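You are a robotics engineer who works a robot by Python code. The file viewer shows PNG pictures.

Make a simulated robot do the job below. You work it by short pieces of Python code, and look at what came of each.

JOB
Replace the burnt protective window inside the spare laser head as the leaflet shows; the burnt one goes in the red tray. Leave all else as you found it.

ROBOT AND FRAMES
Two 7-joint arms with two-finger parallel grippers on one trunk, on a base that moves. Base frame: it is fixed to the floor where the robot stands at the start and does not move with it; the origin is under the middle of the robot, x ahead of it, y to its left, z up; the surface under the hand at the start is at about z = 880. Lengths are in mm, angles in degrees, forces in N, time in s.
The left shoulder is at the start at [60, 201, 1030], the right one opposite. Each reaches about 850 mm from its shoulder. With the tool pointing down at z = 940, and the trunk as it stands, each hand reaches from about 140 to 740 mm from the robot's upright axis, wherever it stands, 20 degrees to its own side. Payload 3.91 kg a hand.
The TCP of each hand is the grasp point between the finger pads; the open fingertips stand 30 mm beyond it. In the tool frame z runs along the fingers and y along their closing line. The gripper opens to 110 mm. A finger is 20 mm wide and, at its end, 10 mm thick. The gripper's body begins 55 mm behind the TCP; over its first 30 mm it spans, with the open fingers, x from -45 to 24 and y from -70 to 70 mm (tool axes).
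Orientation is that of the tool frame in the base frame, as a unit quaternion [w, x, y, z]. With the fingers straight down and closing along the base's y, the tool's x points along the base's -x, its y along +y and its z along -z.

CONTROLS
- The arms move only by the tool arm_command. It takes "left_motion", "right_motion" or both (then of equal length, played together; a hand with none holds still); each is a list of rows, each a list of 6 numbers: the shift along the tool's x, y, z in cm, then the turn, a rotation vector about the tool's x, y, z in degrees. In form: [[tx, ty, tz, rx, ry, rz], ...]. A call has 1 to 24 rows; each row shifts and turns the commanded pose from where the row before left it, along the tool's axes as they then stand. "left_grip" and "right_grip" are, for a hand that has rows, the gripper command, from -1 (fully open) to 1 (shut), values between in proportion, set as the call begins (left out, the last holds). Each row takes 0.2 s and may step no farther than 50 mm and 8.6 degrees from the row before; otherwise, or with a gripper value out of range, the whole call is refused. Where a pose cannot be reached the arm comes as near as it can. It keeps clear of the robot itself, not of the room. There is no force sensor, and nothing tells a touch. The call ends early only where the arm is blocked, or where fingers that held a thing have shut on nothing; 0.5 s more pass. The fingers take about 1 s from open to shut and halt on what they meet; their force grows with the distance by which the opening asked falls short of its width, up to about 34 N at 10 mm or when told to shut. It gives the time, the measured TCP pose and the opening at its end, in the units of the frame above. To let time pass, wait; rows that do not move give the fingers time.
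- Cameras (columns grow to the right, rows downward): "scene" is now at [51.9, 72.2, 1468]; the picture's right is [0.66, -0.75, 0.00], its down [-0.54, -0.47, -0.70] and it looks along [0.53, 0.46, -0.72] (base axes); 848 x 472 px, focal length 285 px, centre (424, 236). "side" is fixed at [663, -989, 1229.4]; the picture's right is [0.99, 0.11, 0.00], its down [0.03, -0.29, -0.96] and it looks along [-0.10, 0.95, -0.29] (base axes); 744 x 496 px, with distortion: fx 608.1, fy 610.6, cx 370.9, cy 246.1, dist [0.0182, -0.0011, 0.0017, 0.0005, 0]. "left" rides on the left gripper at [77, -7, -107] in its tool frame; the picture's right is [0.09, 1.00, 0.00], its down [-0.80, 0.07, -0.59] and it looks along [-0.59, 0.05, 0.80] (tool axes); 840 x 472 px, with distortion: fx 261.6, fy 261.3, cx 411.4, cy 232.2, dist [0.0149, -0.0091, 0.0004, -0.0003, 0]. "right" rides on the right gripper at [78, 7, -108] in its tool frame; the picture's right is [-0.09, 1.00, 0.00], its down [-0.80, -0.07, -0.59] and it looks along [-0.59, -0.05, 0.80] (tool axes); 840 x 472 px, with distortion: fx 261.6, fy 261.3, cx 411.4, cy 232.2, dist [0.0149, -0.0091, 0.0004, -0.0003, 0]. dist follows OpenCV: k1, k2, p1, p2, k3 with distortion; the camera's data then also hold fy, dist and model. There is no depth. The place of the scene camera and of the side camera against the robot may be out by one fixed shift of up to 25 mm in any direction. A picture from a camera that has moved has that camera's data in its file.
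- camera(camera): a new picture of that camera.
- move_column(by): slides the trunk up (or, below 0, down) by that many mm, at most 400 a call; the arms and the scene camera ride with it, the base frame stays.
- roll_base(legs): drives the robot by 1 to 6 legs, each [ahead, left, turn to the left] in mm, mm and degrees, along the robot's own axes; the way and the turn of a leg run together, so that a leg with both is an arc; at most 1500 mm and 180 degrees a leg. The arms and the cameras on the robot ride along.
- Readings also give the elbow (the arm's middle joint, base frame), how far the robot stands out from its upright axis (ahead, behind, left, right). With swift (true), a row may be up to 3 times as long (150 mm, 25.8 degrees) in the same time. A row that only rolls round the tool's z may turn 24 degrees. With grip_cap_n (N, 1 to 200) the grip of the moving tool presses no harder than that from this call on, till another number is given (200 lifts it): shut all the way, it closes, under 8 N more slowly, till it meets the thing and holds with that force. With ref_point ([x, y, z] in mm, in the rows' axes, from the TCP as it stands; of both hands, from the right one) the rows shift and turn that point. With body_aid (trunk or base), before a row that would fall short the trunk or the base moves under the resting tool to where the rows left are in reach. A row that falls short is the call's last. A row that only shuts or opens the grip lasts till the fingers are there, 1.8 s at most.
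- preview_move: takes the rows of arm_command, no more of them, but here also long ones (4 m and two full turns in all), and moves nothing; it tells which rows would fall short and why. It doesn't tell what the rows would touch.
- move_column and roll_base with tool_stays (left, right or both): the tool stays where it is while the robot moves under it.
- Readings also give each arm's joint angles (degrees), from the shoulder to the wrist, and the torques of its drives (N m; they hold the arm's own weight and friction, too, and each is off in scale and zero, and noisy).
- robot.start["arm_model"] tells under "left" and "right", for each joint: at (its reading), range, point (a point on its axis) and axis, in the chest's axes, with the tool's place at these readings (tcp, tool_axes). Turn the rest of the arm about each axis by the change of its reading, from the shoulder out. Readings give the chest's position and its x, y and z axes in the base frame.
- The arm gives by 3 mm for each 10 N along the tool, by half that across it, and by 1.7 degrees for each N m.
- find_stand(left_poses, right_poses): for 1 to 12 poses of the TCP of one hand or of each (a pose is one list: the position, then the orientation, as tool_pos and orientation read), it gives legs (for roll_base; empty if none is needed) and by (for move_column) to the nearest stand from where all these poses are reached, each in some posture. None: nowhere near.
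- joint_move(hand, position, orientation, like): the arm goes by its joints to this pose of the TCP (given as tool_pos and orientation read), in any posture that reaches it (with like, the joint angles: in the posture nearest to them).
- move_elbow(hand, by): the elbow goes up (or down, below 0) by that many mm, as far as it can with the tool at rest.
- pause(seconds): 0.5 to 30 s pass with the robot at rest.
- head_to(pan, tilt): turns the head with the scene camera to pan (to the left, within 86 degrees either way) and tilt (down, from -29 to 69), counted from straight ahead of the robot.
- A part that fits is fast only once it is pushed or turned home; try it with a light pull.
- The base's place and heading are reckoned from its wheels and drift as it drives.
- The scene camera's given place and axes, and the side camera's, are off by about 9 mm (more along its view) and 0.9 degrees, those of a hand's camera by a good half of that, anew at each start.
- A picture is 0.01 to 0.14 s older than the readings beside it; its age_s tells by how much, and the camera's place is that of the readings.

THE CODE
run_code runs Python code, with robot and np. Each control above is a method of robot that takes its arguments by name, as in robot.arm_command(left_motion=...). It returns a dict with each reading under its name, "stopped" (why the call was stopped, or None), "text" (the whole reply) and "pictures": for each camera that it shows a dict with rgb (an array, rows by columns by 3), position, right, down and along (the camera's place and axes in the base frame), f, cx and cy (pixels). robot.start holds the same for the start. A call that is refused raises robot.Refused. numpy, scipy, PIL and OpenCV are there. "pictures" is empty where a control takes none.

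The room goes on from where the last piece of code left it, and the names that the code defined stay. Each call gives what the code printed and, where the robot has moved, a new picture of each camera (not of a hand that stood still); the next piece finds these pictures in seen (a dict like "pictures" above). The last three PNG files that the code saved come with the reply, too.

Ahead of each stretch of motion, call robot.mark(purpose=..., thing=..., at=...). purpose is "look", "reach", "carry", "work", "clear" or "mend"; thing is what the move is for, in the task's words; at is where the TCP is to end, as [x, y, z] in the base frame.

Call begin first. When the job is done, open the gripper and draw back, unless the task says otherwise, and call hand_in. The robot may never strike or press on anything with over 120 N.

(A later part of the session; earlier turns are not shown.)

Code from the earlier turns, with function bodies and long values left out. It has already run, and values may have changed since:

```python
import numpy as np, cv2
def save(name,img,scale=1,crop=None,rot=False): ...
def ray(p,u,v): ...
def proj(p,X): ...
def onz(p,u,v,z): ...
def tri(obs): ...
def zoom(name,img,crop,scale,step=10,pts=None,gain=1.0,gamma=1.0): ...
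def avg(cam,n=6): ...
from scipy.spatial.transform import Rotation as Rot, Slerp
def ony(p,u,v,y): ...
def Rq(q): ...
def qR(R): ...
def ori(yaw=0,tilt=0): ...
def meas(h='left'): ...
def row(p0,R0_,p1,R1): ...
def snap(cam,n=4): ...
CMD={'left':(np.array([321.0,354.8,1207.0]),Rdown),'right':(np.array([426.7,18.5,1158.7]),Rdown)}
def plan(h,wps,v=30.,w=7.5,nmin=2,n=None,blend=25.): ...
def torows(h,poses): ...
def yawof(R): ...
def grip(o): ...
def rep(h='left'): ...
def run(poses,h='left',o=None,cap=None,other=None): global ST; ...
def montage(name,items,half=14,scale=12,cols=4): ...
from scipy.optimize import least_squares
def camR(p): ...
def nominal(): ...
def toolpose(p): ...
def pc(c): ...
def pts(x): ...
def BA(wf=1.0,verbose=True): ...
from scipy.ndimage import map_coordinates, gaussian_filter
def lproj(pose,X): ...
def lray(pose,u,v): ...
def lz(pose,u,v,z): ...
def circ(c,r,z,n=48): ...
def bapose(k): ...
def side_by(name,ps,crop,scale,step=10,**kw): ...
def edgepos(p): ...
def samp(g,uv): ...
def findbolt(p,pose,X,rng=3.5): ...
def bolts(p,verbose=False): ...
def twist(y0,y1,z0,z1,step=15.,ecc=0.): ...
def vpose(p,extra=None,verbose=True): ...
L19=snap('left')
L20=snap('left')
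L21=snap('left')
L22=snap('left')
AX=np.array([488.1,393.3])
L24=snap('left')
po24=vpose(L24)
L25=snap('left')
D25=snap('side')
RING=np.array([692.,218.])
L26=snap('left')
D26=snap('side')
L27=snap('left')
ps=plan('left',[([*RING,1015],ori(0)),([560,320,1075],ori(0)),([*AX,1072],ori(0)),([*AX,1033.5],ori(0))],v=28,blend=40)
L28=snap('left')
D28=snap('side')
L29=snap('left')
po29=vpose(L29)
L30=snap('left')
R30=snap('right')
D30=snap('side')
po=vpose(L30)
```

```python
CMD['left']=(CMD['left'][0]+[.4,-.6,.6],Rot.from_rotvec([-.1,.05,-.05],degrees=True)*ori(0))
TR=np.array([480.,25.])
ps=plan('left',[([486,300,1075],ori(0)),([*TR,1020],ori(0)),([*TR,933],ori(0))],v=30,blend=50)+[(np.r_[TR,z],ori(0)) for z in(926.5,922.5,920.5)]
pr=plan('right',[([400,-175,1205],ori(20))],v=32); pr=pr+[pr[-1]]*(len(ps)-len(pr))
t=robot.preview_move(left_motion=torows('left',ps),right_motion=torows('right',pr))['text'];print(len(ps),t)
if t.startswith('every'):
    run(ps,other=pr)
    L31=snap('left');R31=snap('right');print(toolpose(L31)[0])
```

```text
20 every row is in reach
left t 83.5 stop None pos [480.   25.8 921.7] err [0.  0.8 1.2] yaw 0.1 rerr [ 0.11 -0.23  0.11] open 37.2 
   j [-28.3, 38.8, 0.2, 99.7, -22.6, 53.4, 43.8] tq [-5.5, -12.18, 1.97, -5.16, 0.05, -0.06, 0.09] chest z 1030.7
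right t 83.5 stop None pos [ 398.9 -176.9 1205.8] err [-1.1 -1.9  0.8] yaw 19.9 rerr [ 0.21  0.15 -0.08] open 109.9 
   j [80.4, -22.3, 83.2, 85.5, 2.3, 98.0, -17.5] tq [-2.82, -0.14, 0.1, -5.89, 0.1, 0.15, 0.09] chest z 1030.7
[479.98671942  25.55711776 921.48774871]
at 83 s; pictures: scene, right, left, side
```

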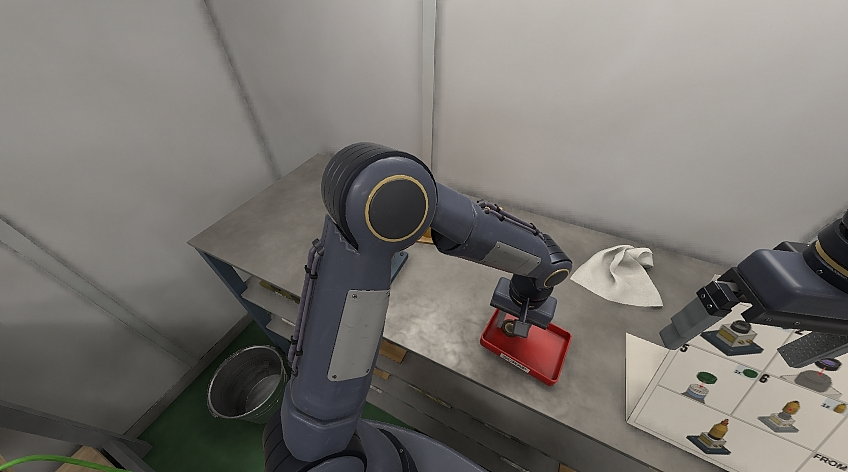

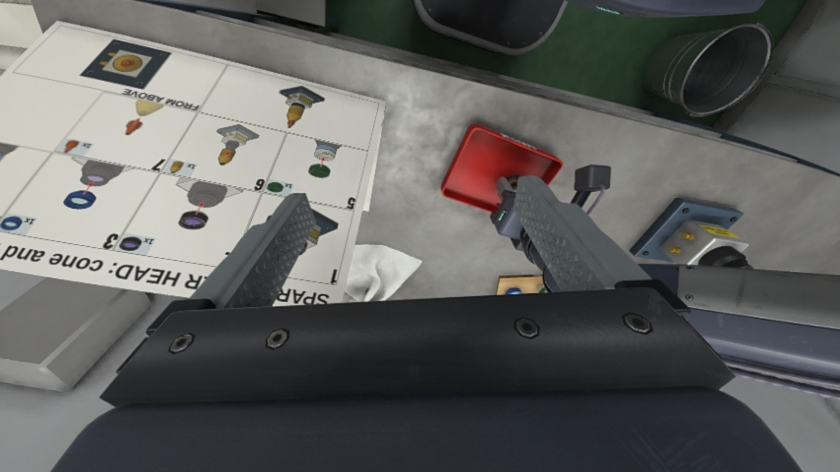

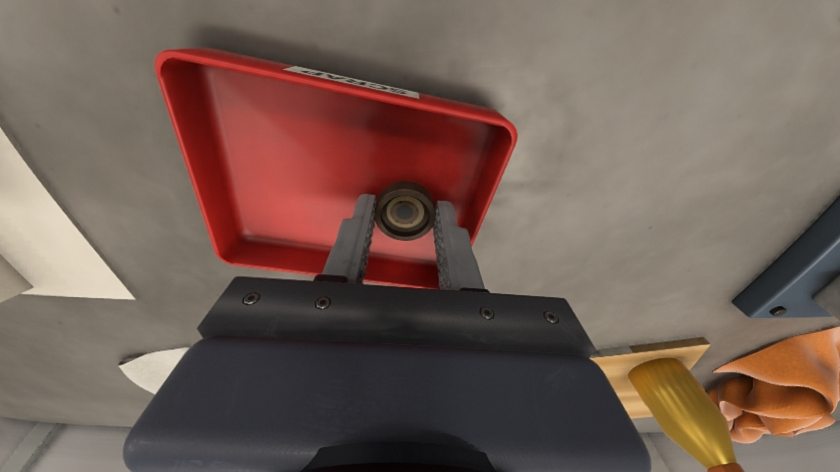

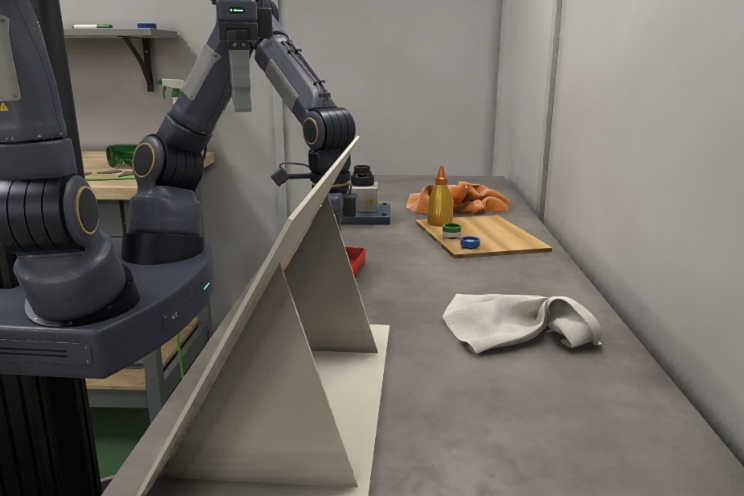

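```python
def glass(p,pose,z=899.5):
    u,v=lproj(pose,np.r_[728,155,z])[0].astype(int);im=p['rgb'][v-25:v+25,u-28:u+28]
    m=(im[...,1]>0.75*im[22:28,25:31,1].mean())&(im[...,2]>.85*im[...,0])&(im[...,0]>.75*im[...,2])
    n,lab=cv2.connectedComponents(m.astype(np.uint8));m=lab==lab[25,28]
    cs=max(cv2.findContours(m.astype(np.uint8),cv2.RETR_EXTERNAL,cv2.CHAIN_APPROX_NONE)[0],key=len)[:,0]+[u-28,v-25]
    X=np.array([lz(pose,a,b,z)[:2] for a,b in cs]);s=least_squares(lambda c:np.linalg.norm(X-c[:2],axis=1)-c[2],[*X.mean(0),11],loss='soft_l1',f_scale=.3)
    return s.x.round(2)
for p in(L19,L20,L21,L26): print(glass(p,toolpose(p)))
robot.mark(purpose="clear",thing="burnt protective window",at=[*TR,975])
run([(np.r_[TR,921.0],ori(0))]*2,o=54)
L32=snap('left')
NW=np.array([727.8,155.8])
robot.mark(purpose="reach",thing="new protective window",at=[*NW,926])
ps=plan('left',[([*TR,985],ori(0)),([700,142,975],ori(0)),([*NW,945],ori(0))],v=30,blend=35)
t=robot.preview_move(left_motion=torows('left',ps))['text'];print(len(ps),t)
run(ps)
L33=snap('left');D33=snap('side');po=toolpose(L33);print(po[0],glass(L33,po))
side_by('a.png',[L31,L32,L33],(345,135,465,260),4)
```

```text
[727.33 156.71  10.22]
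[728.36 156.06  10.23]
[728.91 155.28  10.19]
[728.45 155.41  10.96]
left t 84.6 stop None pos [481.   25.  920.7] err [ 1.   0.  -0.3] yaw 0.1 rerr [ 0.11 -0.23  0.11] open 54.3 
   j [-28.2, 38.8, 0.2, 99.5, -22.5, 53.6, 43.7] tq [-4.95, -12.99, 1.99, -4.88, 0.09, 0.03, 0.03] chest z 1030.7
14 every row is in reach
left t 88.0 stop None pos [729.2 155.5 946.1] err [ 1.4 -0.3  1.1] yaw 0.1 rerr [ 0.11 -0.11  0.11] open 54.3 
   j [-8.1, 67.2, -0.9, 28.7, -19.2, 86.9, 9.2] tq [-7.53, -20.92, 0.85, -6.08, 0.02, -0.05, 0.09] chest z 1030.6
[729.12570244 155.52699924 946.35593052] [729.17 156.91   9.94]
at 88 s; pictures: scene, left, side, a.png
```

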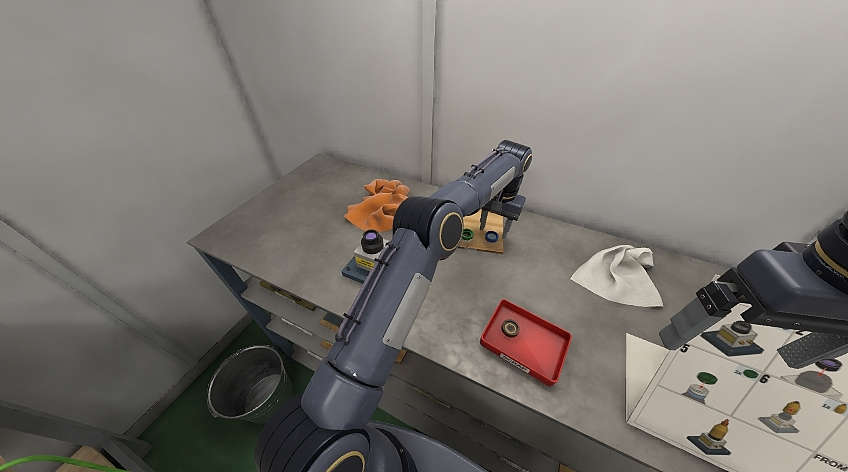

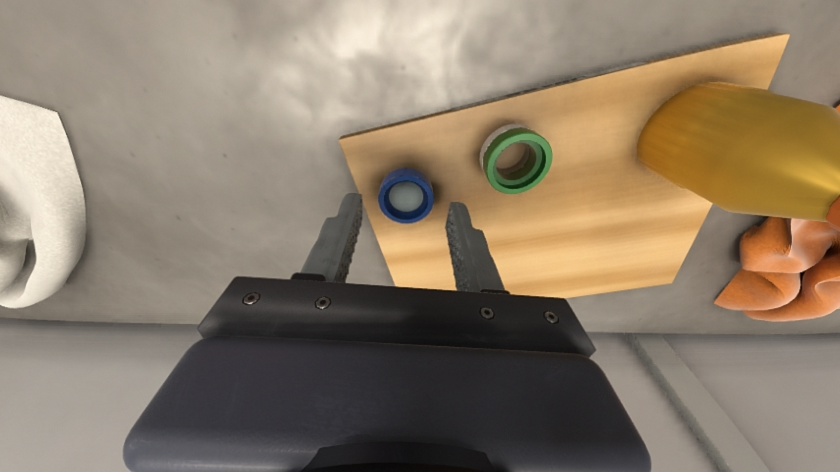

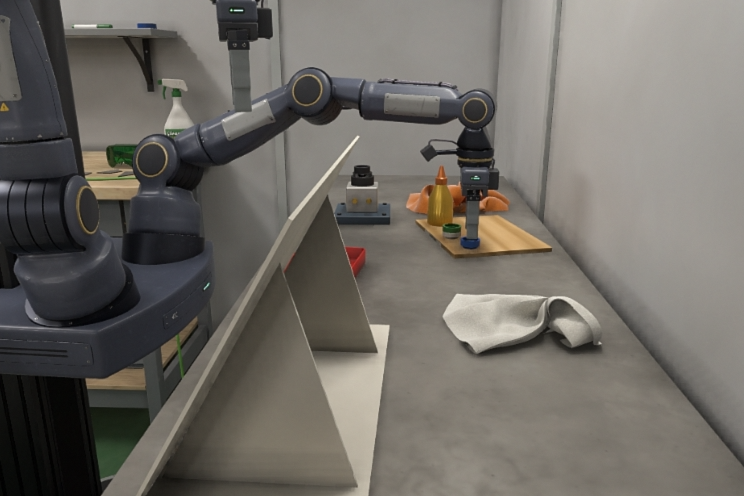

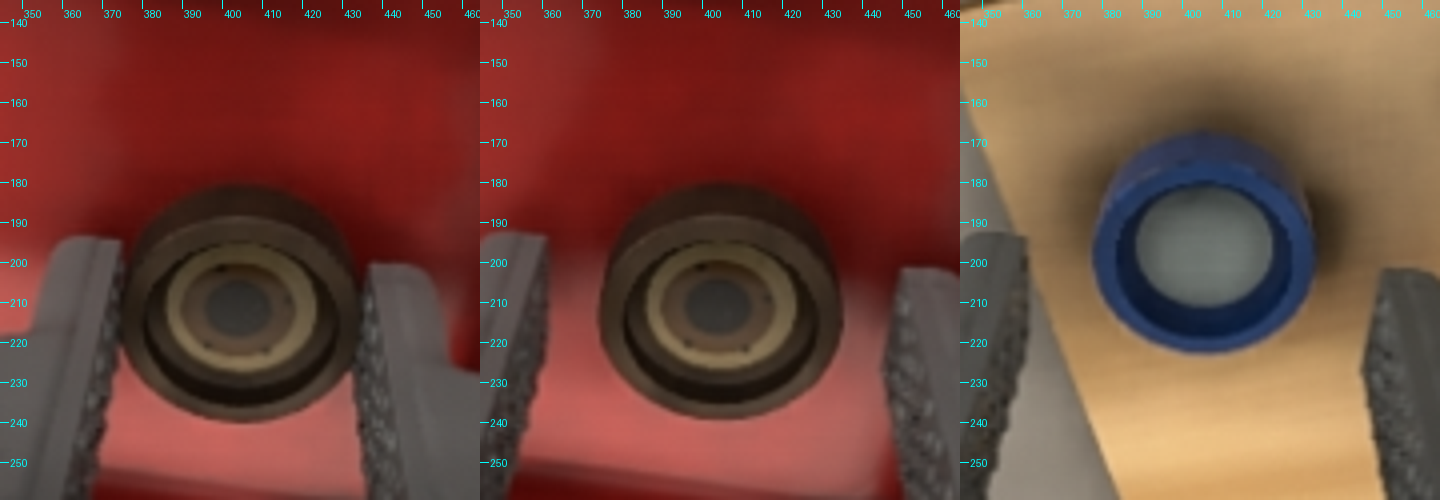

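```python
def edgepts(p,pose,c,r,z,a0,a1,w=1.3,n=30):
    """subpixel edge pixels near the circle; angles counted from the hand's forward (away from camera)"""
    g=gaussian_filter(np.sqrt(p['rgb']),[.5,.5,0]);out=[];y=np.radians(yawof(pose[1]))
    for a in np.radians(np.linspace(a0,a1,n))+y:
        t=np.arange(-w,w+.01,.05);X=np.c_[c[0]+(r+t)*np.cos(a),c[1]+(r+t)*np.sin(a),np.full(len(t),z)]
        uv=lproj(pose,X);s=np.stack([map_coordinates(g[...,k],[uv[:,1],uv[:,0]],order=2,prefilter=False) for k in range(3)],1)
        d=np.linalg.norm(np.gradient(s,axis=0),axis=1);i=np.argmax(d)
        if 0<i<len(t)-1:
            ww=np.clip(d-.6*d[i],0,None)*(np.abs(t-t[i])<.7);out.append((uv*ww[:,None]).sum(0)/ww.sum())
    return np.array(out)
def ringfit(p,pose,c,z,ro=18.5,ri=14.7,h=12.,free='',name=None):
    x=np.array([c[0],c[1],z,ro,ri,h],float)
    for w in(1.8,1.1):
        E=[edgepts(p,pose,x[:2],x[3],x[2],-95,95,w),edgepts(p,pose,x[:2],x[4],x[2],-175,175,w,50),edgepts(p,pose,x[:2],x[3],x[2]-x[5],115,245,w)]
        idx=[0,1]+([2] if 'z' in free else [])+([3,4,5] if 'r' in free else [])
        def f(q):
            y=x.copy();y[idx]=q
            return np.concatenate([np.linalg.norm(np.array([lz(pose,u,v,zz)[:2] for u,v in e])-y[:2],axis=1)-rr for e,zz,rr in zip(E,[y[2],y[2],y[2]-y[5]],[y[3],y[4],y[3]]) if len(e)])
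        s=least_squares(f,x[idx],loss='soft_l1',f_scale=.15);x[idx]=s.x
    t=pose[1].inv().apply(x[:3]-pose[0])
    print('ring',x.round(2),'in tool',t.round(2),'res',np.median(np.abs(s.fun)).round(2))
    if name: zoom(name,p['rgb'],(355,145,455,260),8,pts=np.vstack(E),gamma=.7)
    return x,t
ringfit(L28,vpose(L28),AX,1012.3,free='r');ringfit(L29,po29,AX,1012.3,free='r')
ringfit(L33,po,[728.5,156.5],904.8,free='r',name='a.png')
ringfit(L22,vpose(L22),AX,1033,h=20.7,free='r');ringfit(L24,po24,AX,1033,h=20.7,free='r');
```

```text
vpose [ 487.53  395.35 1032.31] from [ 487.57  395.85 1032.17] ['nr', 'nl']
ring [ 487.79  393.5  1012.3    18.41   14.76   14.01] in tool [-0.2  -1.85 20.01] res 0.15
ring [ 487.38  392.83 1012.3    18.42   14.76   13.34] in tool [ 0.91  0.31 21.54] res 0.14
ring [727.91 156.18 904.8   18.56  15.04  11.88] in tool [ 1.29  0.55 41.56] res 0.09
vpose [ 487.75  392.85 1072.85] from [ 488.32  393.2  1072.62] ['nr', 'nl', 'fr', 'fl']
ring [ 487.62  393.56 1033.     18.69   14.98   19.89] in tool [-0.04  0.72 39.85] res 0.08
ring [ 487.5   394.45 1033.     18.57   14.92   20.45] in tool [ 0.43  0.41 12.39] res 0.09
at 88 s; pictures: a.png
```

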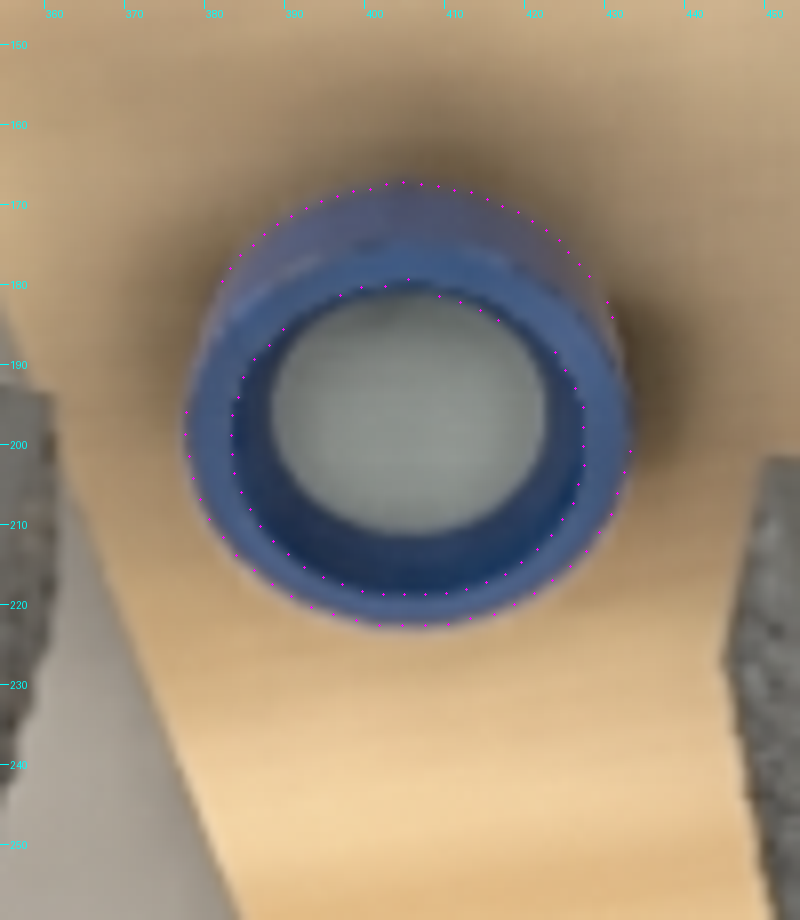

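```python
CMD['left']=(po[0].copy(),Rot.from_rotvec([.05,-.05,.05],degrees=True)*ori(0))
NW=np.array([728.3,155.8])
run([(np.r_[NW,z],ori(0)) for z in(941,933,928,926.1)],o=48)
L34=snap('left');po=toolpose(L34);print(po[0]);x,t=ringfit(L34,po,[728,156.2],904.8,ri=14.9)
if abs(t[0])<2.5 and abs(t[1])<2:
    run([(np.r_[NW,926.1],ori(0))],o=0)
    L35=snap('left');po35=toolpose(L35);print(po35[0]);ringfit(L35,po35,[728,156.2],904.8,ri=14.9)
    side_by('a.png',[L29,L35],(345,135,465,260),6,gamma=.7)
```

```text
left t 89.3 stop None pos [728.8 155.6 926.6] err [ 0.5 -0.2  0.5] yaw 0.0 rerr [0.23 0.   0.  ] open 47.2 
   j [-7.5, 68.0, -1.0, 30.6, -19.2, 84.2, 9.5] tq [-7.19, -21.4, 0.98, -5.93, 0.08, -0.05, -0.02] chest z 1030.6
[729.37907144 155.27019431 926.42530118]
ring [728.02 155.84 904.8   18.5   14.9   12.  ] in tool [ 1.37  0.49 21.63] res 0.16
left t 90.3 stop None pos [729.1 156.  926.2] err [0.8 0.2 0.1] yaw 0.0 rerr [0.11 0.11 0.  ] open 37.0 
   j [-7.5, 68.3, -1.0, 30.1, -19.2, 84.7, 9.4] tq [-7.52, -20.69, 1.09, -6.29, 0.08, 0.07, 0.03] chest z 1030.6
[729.12003623 155.60919227 926.43670077]
ring [728.33 156.01 904.8   18.5   14.9   12.  ] in tool [ 0.73  0.36 21.64] res 0.28
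at 90 s; pictures: scene, left, side, a.png
```

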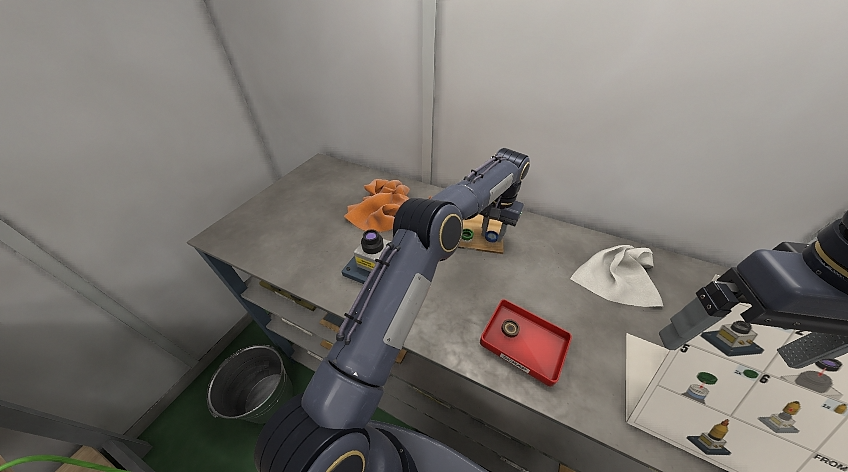

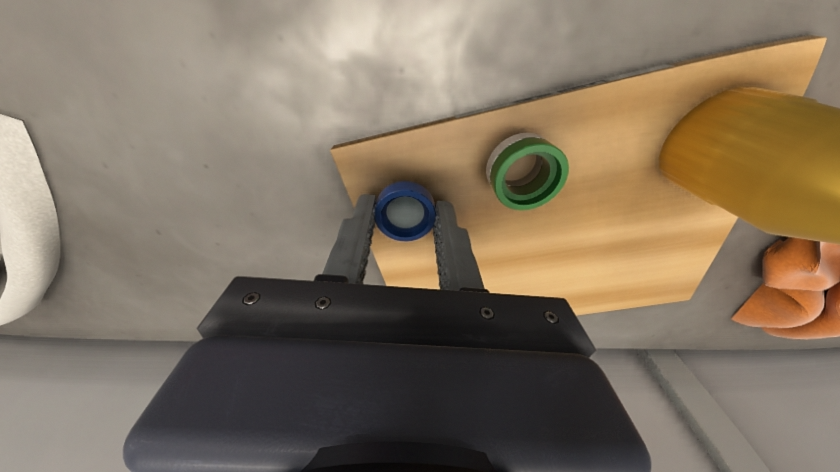

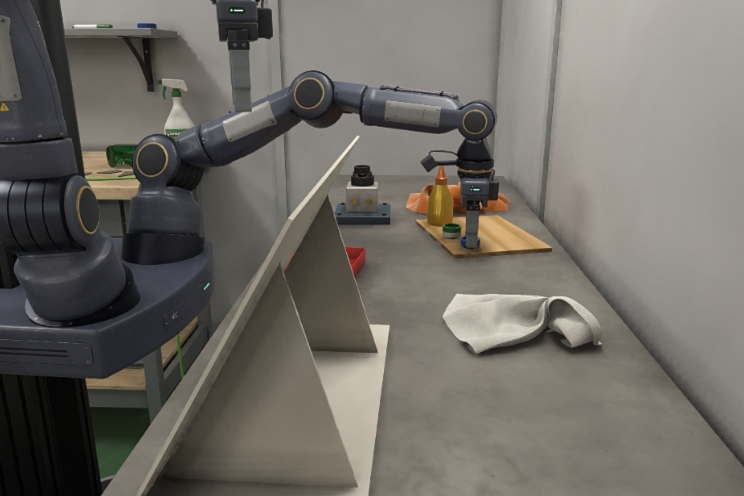

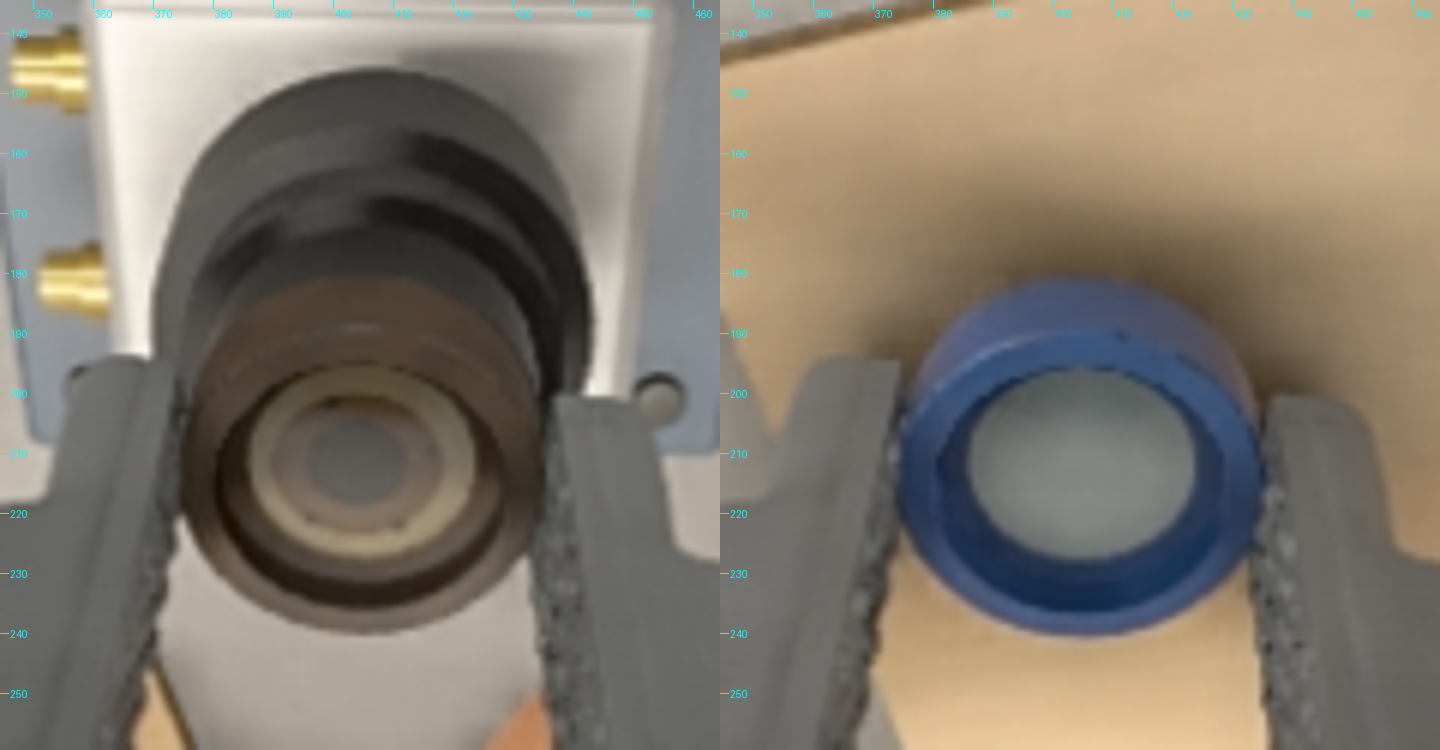

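```python
SEAT=np.array([488.2,392.8])
robot.mark(purpose="carry",thing="new protective window, onto the lens",at=[*SEAT,1033.8])
ps=plan('left',[([*NW,960],ori(0)),([660,195,1030],ori(0)),([545,330,1075],ori(0)),([*SEAT,1075],ori(0)),([*SEAT,1047],ori(0))],v=28,blend=40)+[(np.r_[SEAT,z],ori(0)) for z in(1044.5,1043)]
t=robot.preview_move(left_motion=torows('left',ps))['text'];print(len(ps),t)
run(ps)
L36=snap('left');D36=snap('side');R36=snap('right');bolts(L36,True);po=vpose(L36)
ringfit(L36,po,po[0][:2]+[-.7,.3],po[0][2]-21.6,ri=14.9)
side_by('a.png',[L30,L36],(345,125,465,260),6,gamma=.7)
zoom('c.png',D36['rgb'],(340,135,385,190),14,step=5)
```

```text
19 every row is in reach
left t 94.6 stop None pos [ 488.1  392.8 1042.7] err [-0.1  0.  -0.3] yaw 0.0 rerr [0.11 0.   0.  ] open 37.0 
   j [9.9, 14.6, -7.1, 86.1, -18.2, 74.2, -12.5] tq [-3.61, -11.56, 1.89, -5.86, 0.1, -0.03, 0.0] chest z 1030.7
nr [348.1  91.4] 0.3 0.875 [-0.2 -0.8]
nl [464.6  94.1] 0.23 0.9375 [ 0.2 -0.4]
fr [358.6 194.6] 0.25 0.65625 [-0.7 -2.1]
fl [451.4 196.6] 0.31 0.875 [ 0.1 -1. ]
vpose [ 488.36  393.14 1042.6 ] from [ 488.51  392.83 1042.56] ['nl']
ring [ 487.7   393.57 1021.     18.5    14.9    12.  ] in tool [ 0.67  0.39 21.6 ] res 0.29
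at 95 s; pictures: scene, left, side, a.png, c.png
```

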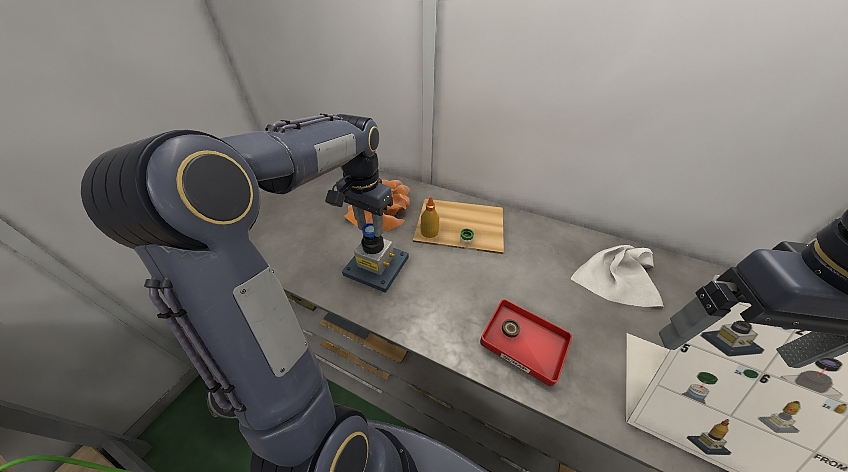

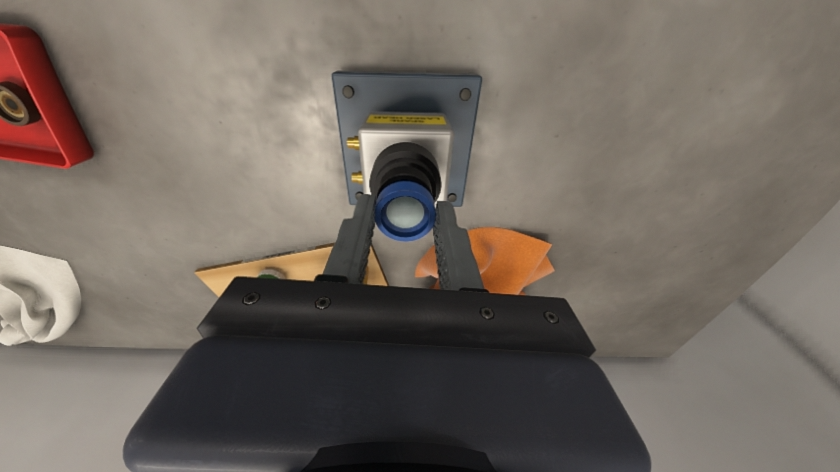

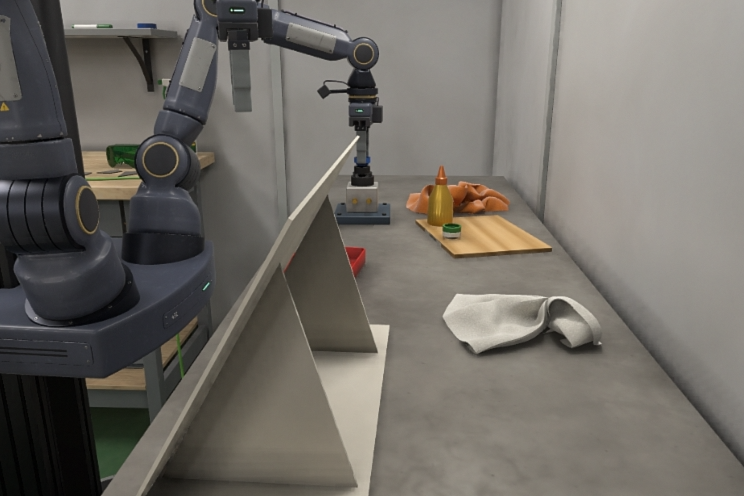

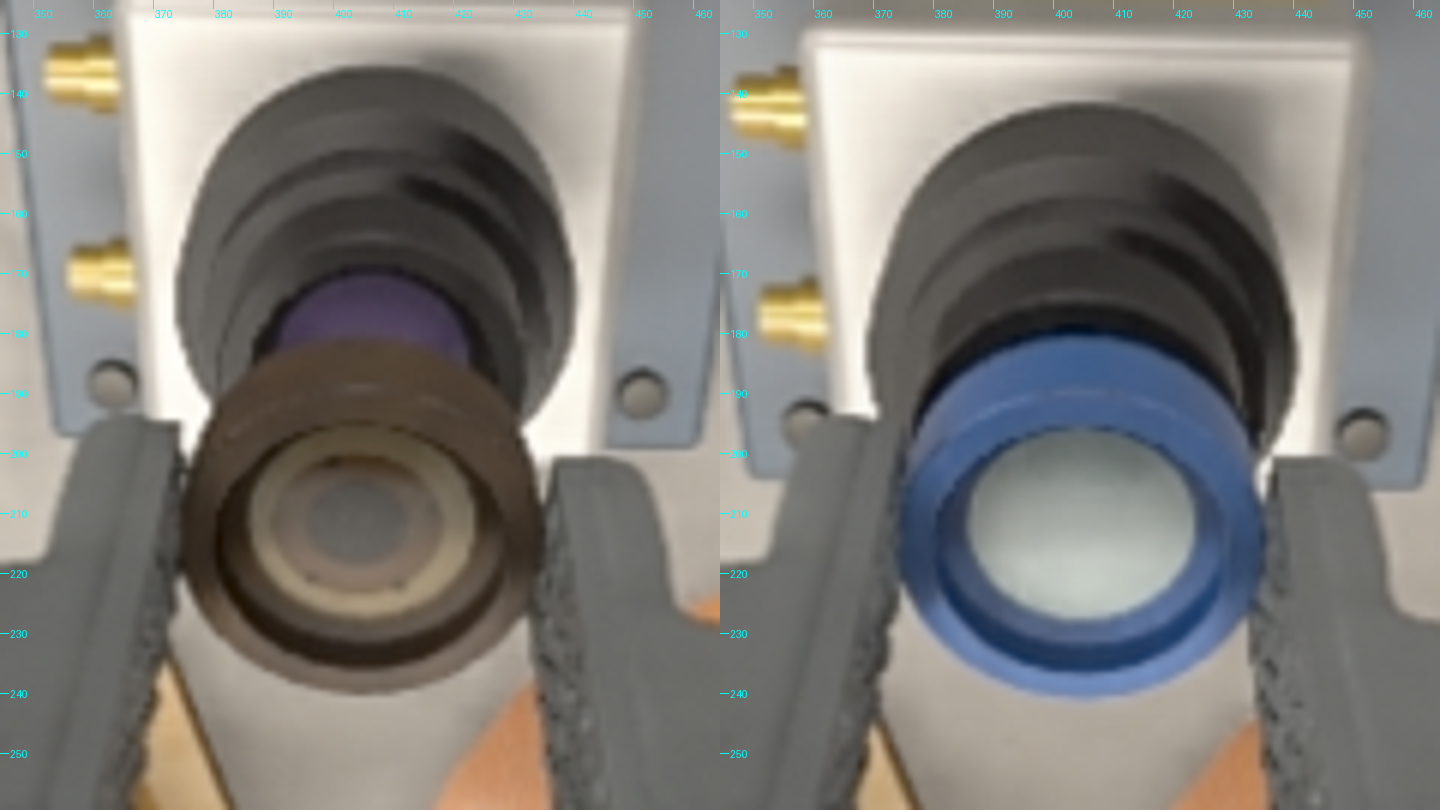

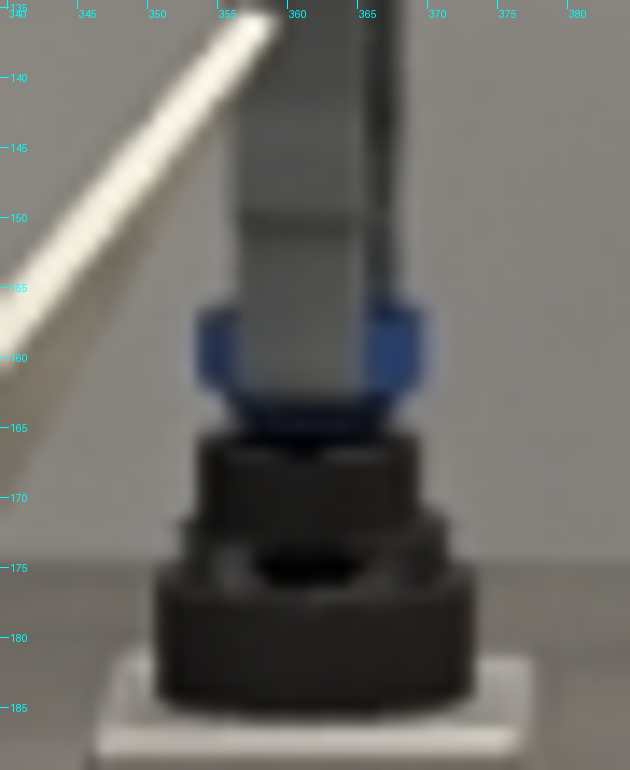

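```python
S2=SEAT+[-.15,-.25]
run([(np.r_[S2,z],ori(0)) for z in(1041,1038.5,1036.3,1034.3,1032.8)])
L37=snap('left');D37=snap('side');po=vpose(L37)
ringfit(L37,po,po[0][:2]+[-.7,.3],po[0][2]-21.6,ri=14.9)
side_by('a.png',[L29,L37],(345,125,465,260),6,gamma=.7)
side_by('c.png',[D28,D37],(340,135,385,190),14,step=5,gamma=.7)
```

```text
left t 95.8 stop None pos [ 488.5  393.1 1034.1] err [0.4 0.6 1.3] yaw 0.0 rerr [0.23 0.   0.  ] open 37.0 
   j [10.2, 14.9, -7.2, 87.3, -18.3, 72.6, -12.3] tq [-4.02, -10.81, 1.74, -5.09, 0.03, -0.1, 0.08] chest z 1030.8
vpose [ 487.83  392.74 1033.43] from [ 487.85  393.04 1033.68] ['nr', 'nl']
ring [ 487.13  393.16 1011.83   18.5    14.9    12.  ] in tool [ 0.69  0.35 21.6 ] res 0.3
at 96 s; pictures: scene, left, side, a.png, c.png
```

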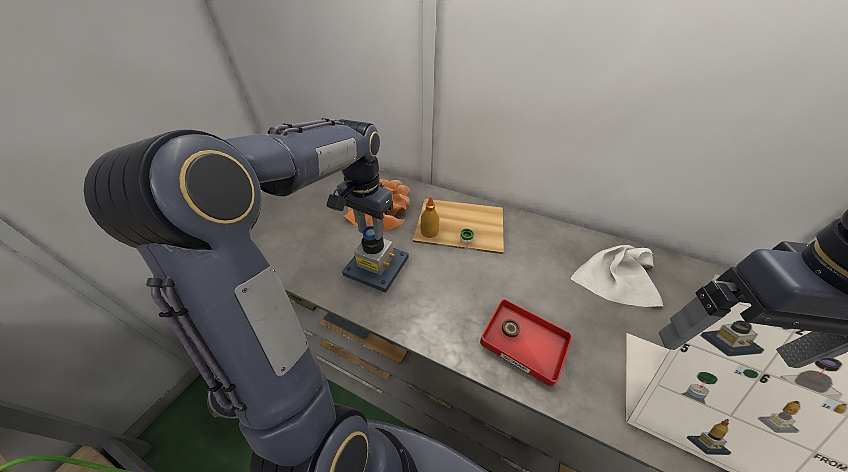

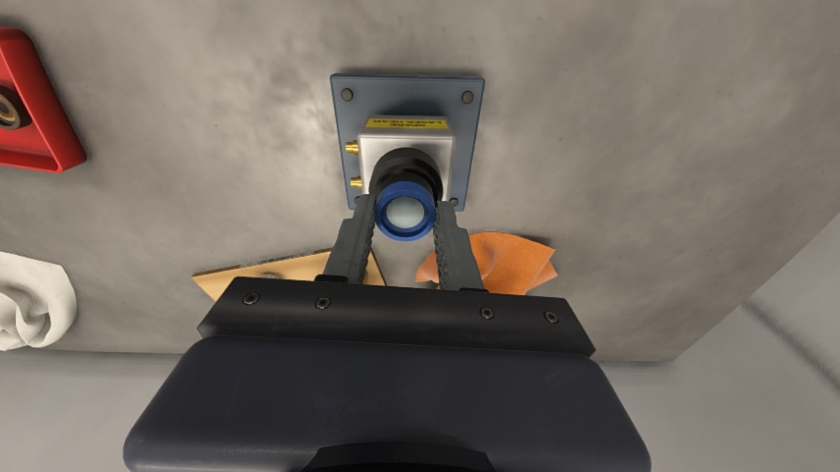

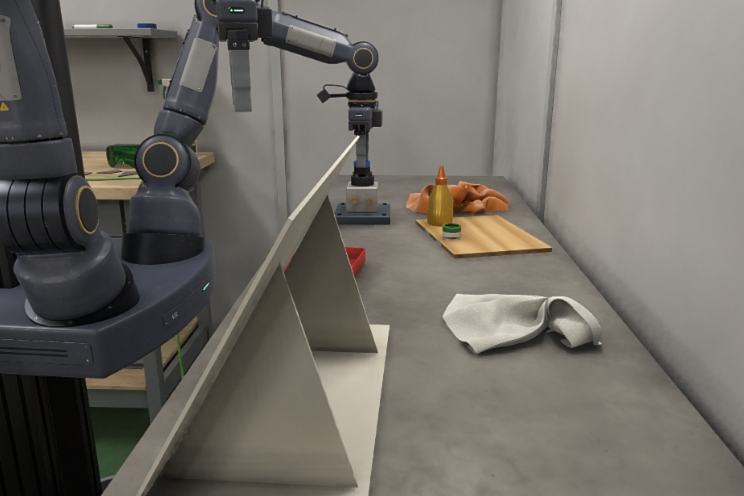

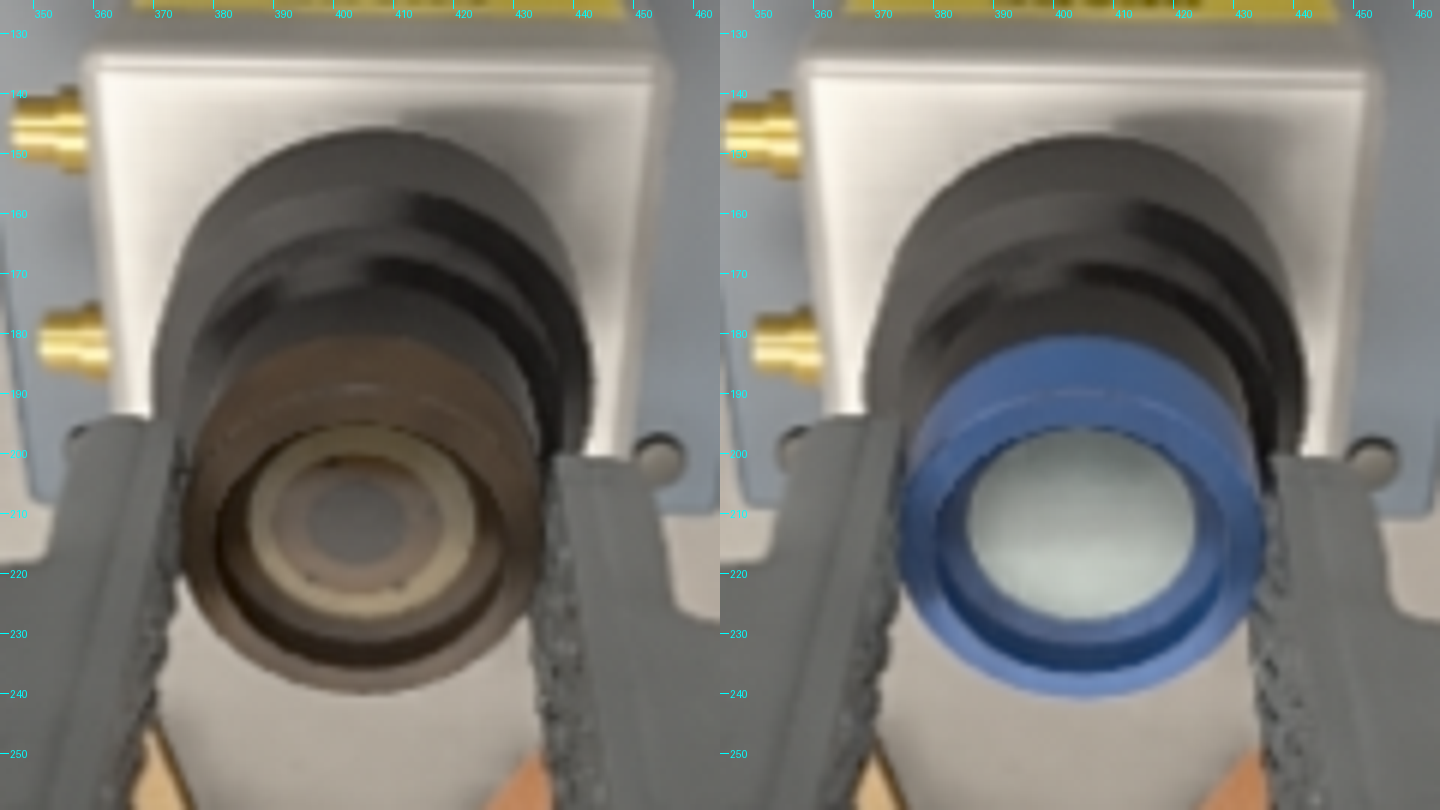

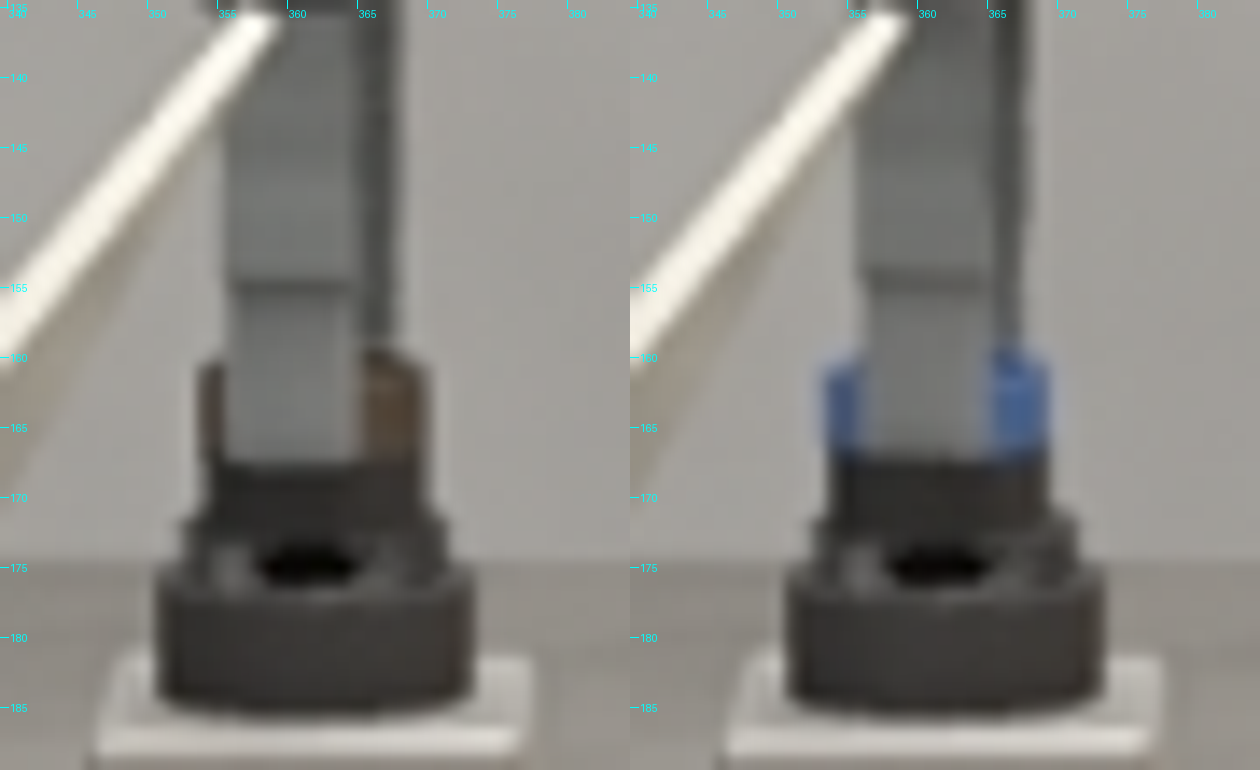

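```python
S3=S2+[.65,.25]
run([(np.r_[S3,1032.8],ori(0))])
robot.mark(purpose="clear",thing="new protective window",at=[*S3,1070])
run([(np.r_[S3,1033.4],ori(0))]*2,o=52)
L38=snap('left');D38=snap('side');po=vpose(L38);WIN,_=ringfit(L38,po,AX,1012.2,ri=14.9)
R2=np.array([692.6,218.7])
robot.mark(purpose="reach",thing="spacer with the green seal on it",at=[*R2,925.6])
ps=plan('left',[([*S3,1072],ori(0)),([560,320,1075],ori(0)),([*R2,1015],ori(0)),([*R2,930],ori(0))],v=28,blend=40)+[(np.r_[R2,925.6],ori(0))]
run(ps)
L39=snap('left');D39=snap('side');C39=snap('scene');R39=snap('right');po=toolpose(L39);print(po[0])
x,t=ringfit(L39,po,[693,219],913.2,h=20.5,ro=18.6,ri=14.95)
side_by('a.png',[L38,L27,L39],(345,135,465,260),4)
side_by('c.png',[D25,D39],(340,145,385,190),14,step=5,gamma=.7)
```

```text
left t 96.1 stop None pos [ 488.5  393.  1034.1] err [-0.2  0.2  1.3] yaw 0.0 rerr [0.23 0.   0.  ] open 37.0 
   j [10.2, 15.0, -7.2, 87.3, -18.4, 72.6, -12.3] tq [-3.87, -10.29, 1.93, -5.43, 0.16, 0.08, 0.05] chest z 1030.8
left t 97.1 stop None pos [ 488.7  393.2 1034.2] err [0.  0.4 0.8] yaw 0.0 rerr [0.23 0.11 0.  ] open 51.8 
   j [10.2, 15.0, -7.2, 87.2, -18.3, 72.7, -12.4] tq [-3.94, -11.55, 2.0, -5.98, 0.09, 0.04, 0.04] chest z 1030.7
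vpose [ 488.    392.77 1033.69] from [ 488.02  393.16 1033.78] ['nl']
ring [ 487.09  393.05 1012.2    18.5    14.9    12.  ] in tool [ 0.86  0.22 21.5 ] res 0.3
left t 100.8 stop None pos [693.2 216.9 925.8] err [ 0.6 -1.8  0.2] yaw 0.0 rerr [0.23 0.11 0.  ] open 51.8 
   j [-3.2, 56.3, -3.1, 49.8, -18.3, 75.2, 6.4] tq [-6.82, -18.67, 1.47, -6.41, 0.06, -0.03, 0.01] chest z 1030.5
[693.18281071 217.7039593  925.7197489 ]
ring [693.42 219.5  913.2   18.6   14.95  20.5 ] in tool [-0.26  1.76 12.52] res 0.16
at 101 s; pictures: scene, left, side, a.png, c.png
```

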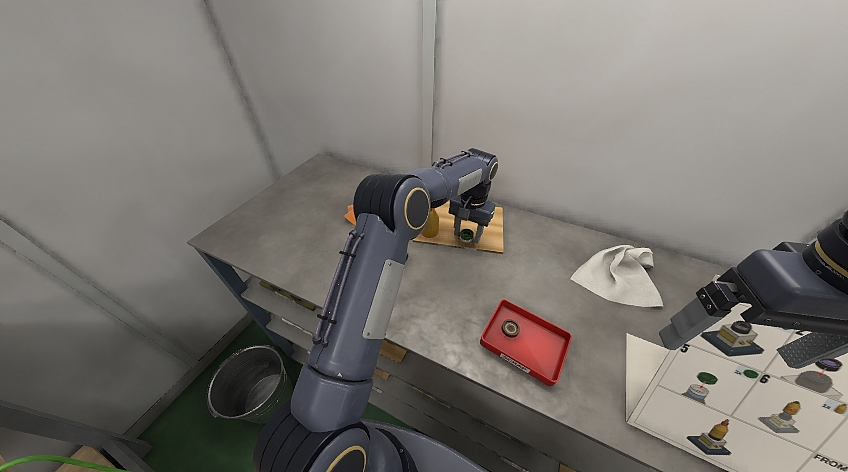

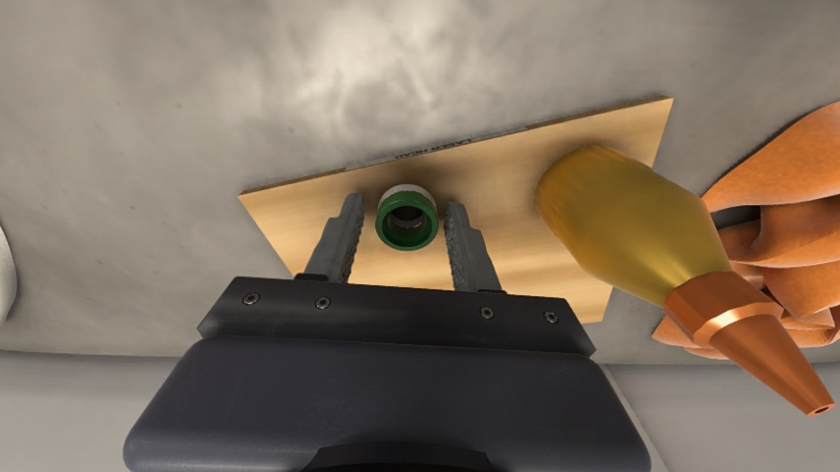

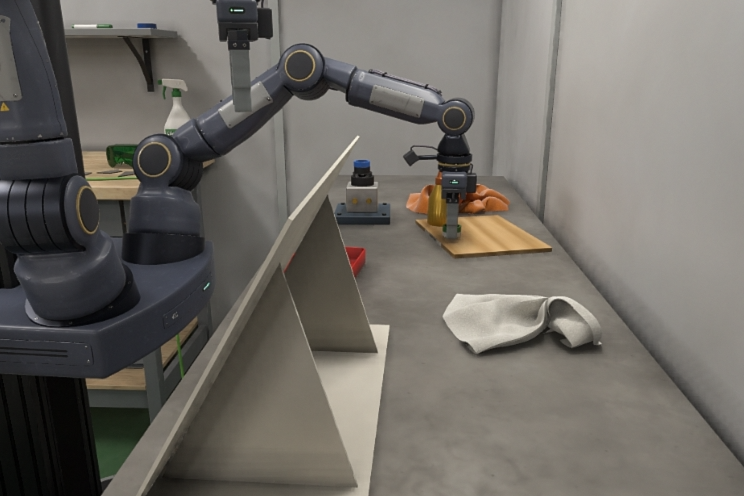

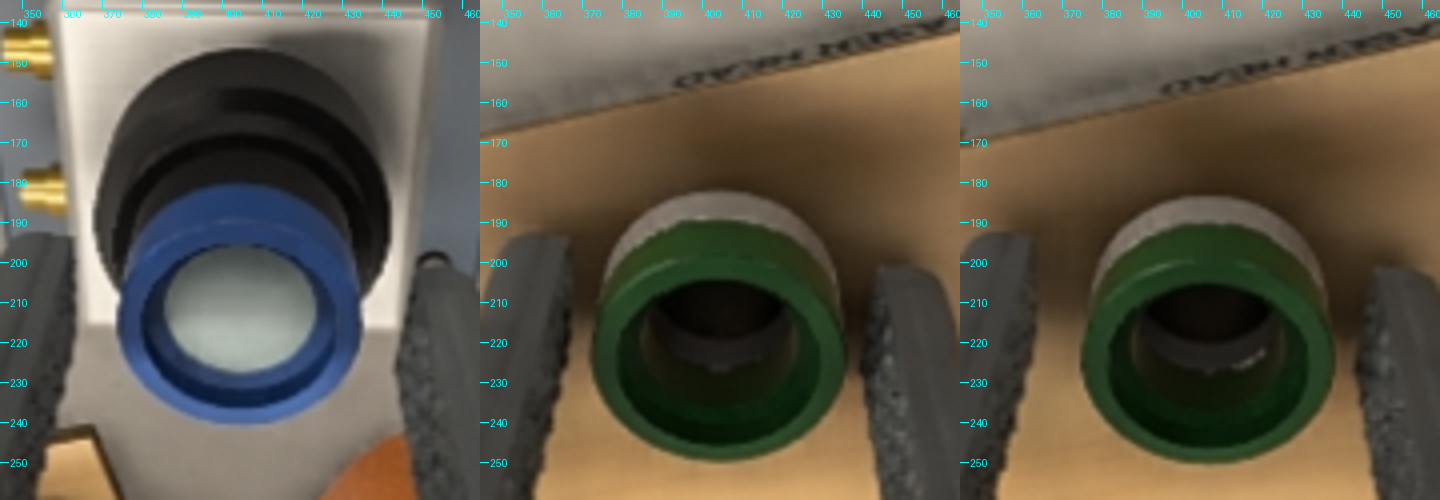

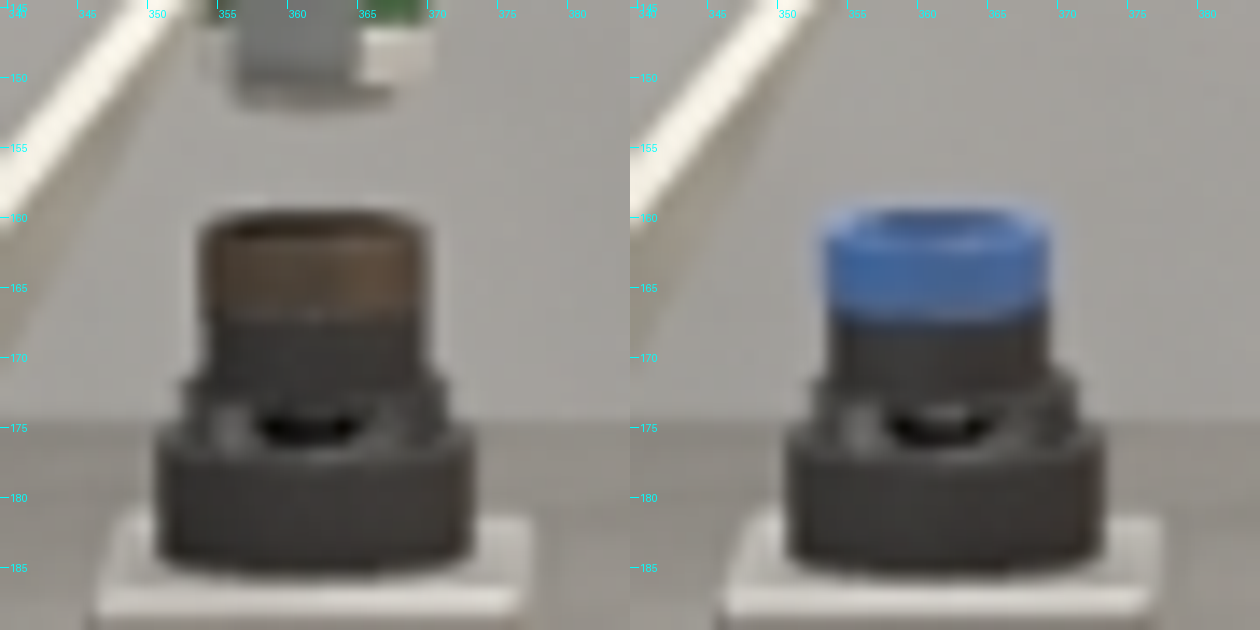

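```python
CMD['left']=(np.array([693.0,217.8,925.7]),ori(0))
R2=np.array([693.4,219.1])
run([(np.r_[R2,925.6],ori(0))]*3,o=0)
L40=snap('left');po=toolpose(L40);print(po[0]);ringfit(L40,po,[693,219],913.2,h=20.5,ro=18.6,ri=14.95)
robot.mark(purpose="carry",thing="spacer with the green seal on it, onto the new window",at=[*AX,1045.3])
run([(np.r_[R2,z],ori(0)) for z in(930,941,955)])
L41=snap('left');D41=snap('side');po=toolpose(L41)
side_by('a.png',[L25,L40,L41],(345,135,465,260),4)
zoom('c.png',D41['rgb'],(425,195,490,255),14,step=5)
```

```text
left t 102.5 stop None pos [692.5 220.7 926.2] err [-0.9  1.6  0.6] yaw 0.0 rerr [0. 0. 0.] open 37.6 
   j [-3.0, 56.2, -3.0, 49.9, -18.3, 75.0, 6.2] tq [-7.68, -19.02, 1.31, -6.22, 0.04, 0.06, -0.01] chest z 1030.5
[693.25336632 220.23565727 925.93724754]
ring [694.18 220.64 913.2   18.6   14.95  20.5 ] in tool [-0.91  0.4  12.74] res 0.13
left t 103.5 stop None pos [692.9 219.9 955.6] err [-0.5  0.8  0.6] yaw 0.0 rerr [ 0.   -0.11  0.  ] open 37.6 
   j [-3.9, 54.9, -2.9, 47.3, -18.0, 79.1, 5.8] tq [-7.16, -18.84, 1.5, -6.42, 0.09, 0.04, 0.04] chest z 1030.5
at 103 s; pictures: scene, left, side, a.png, c.png
```

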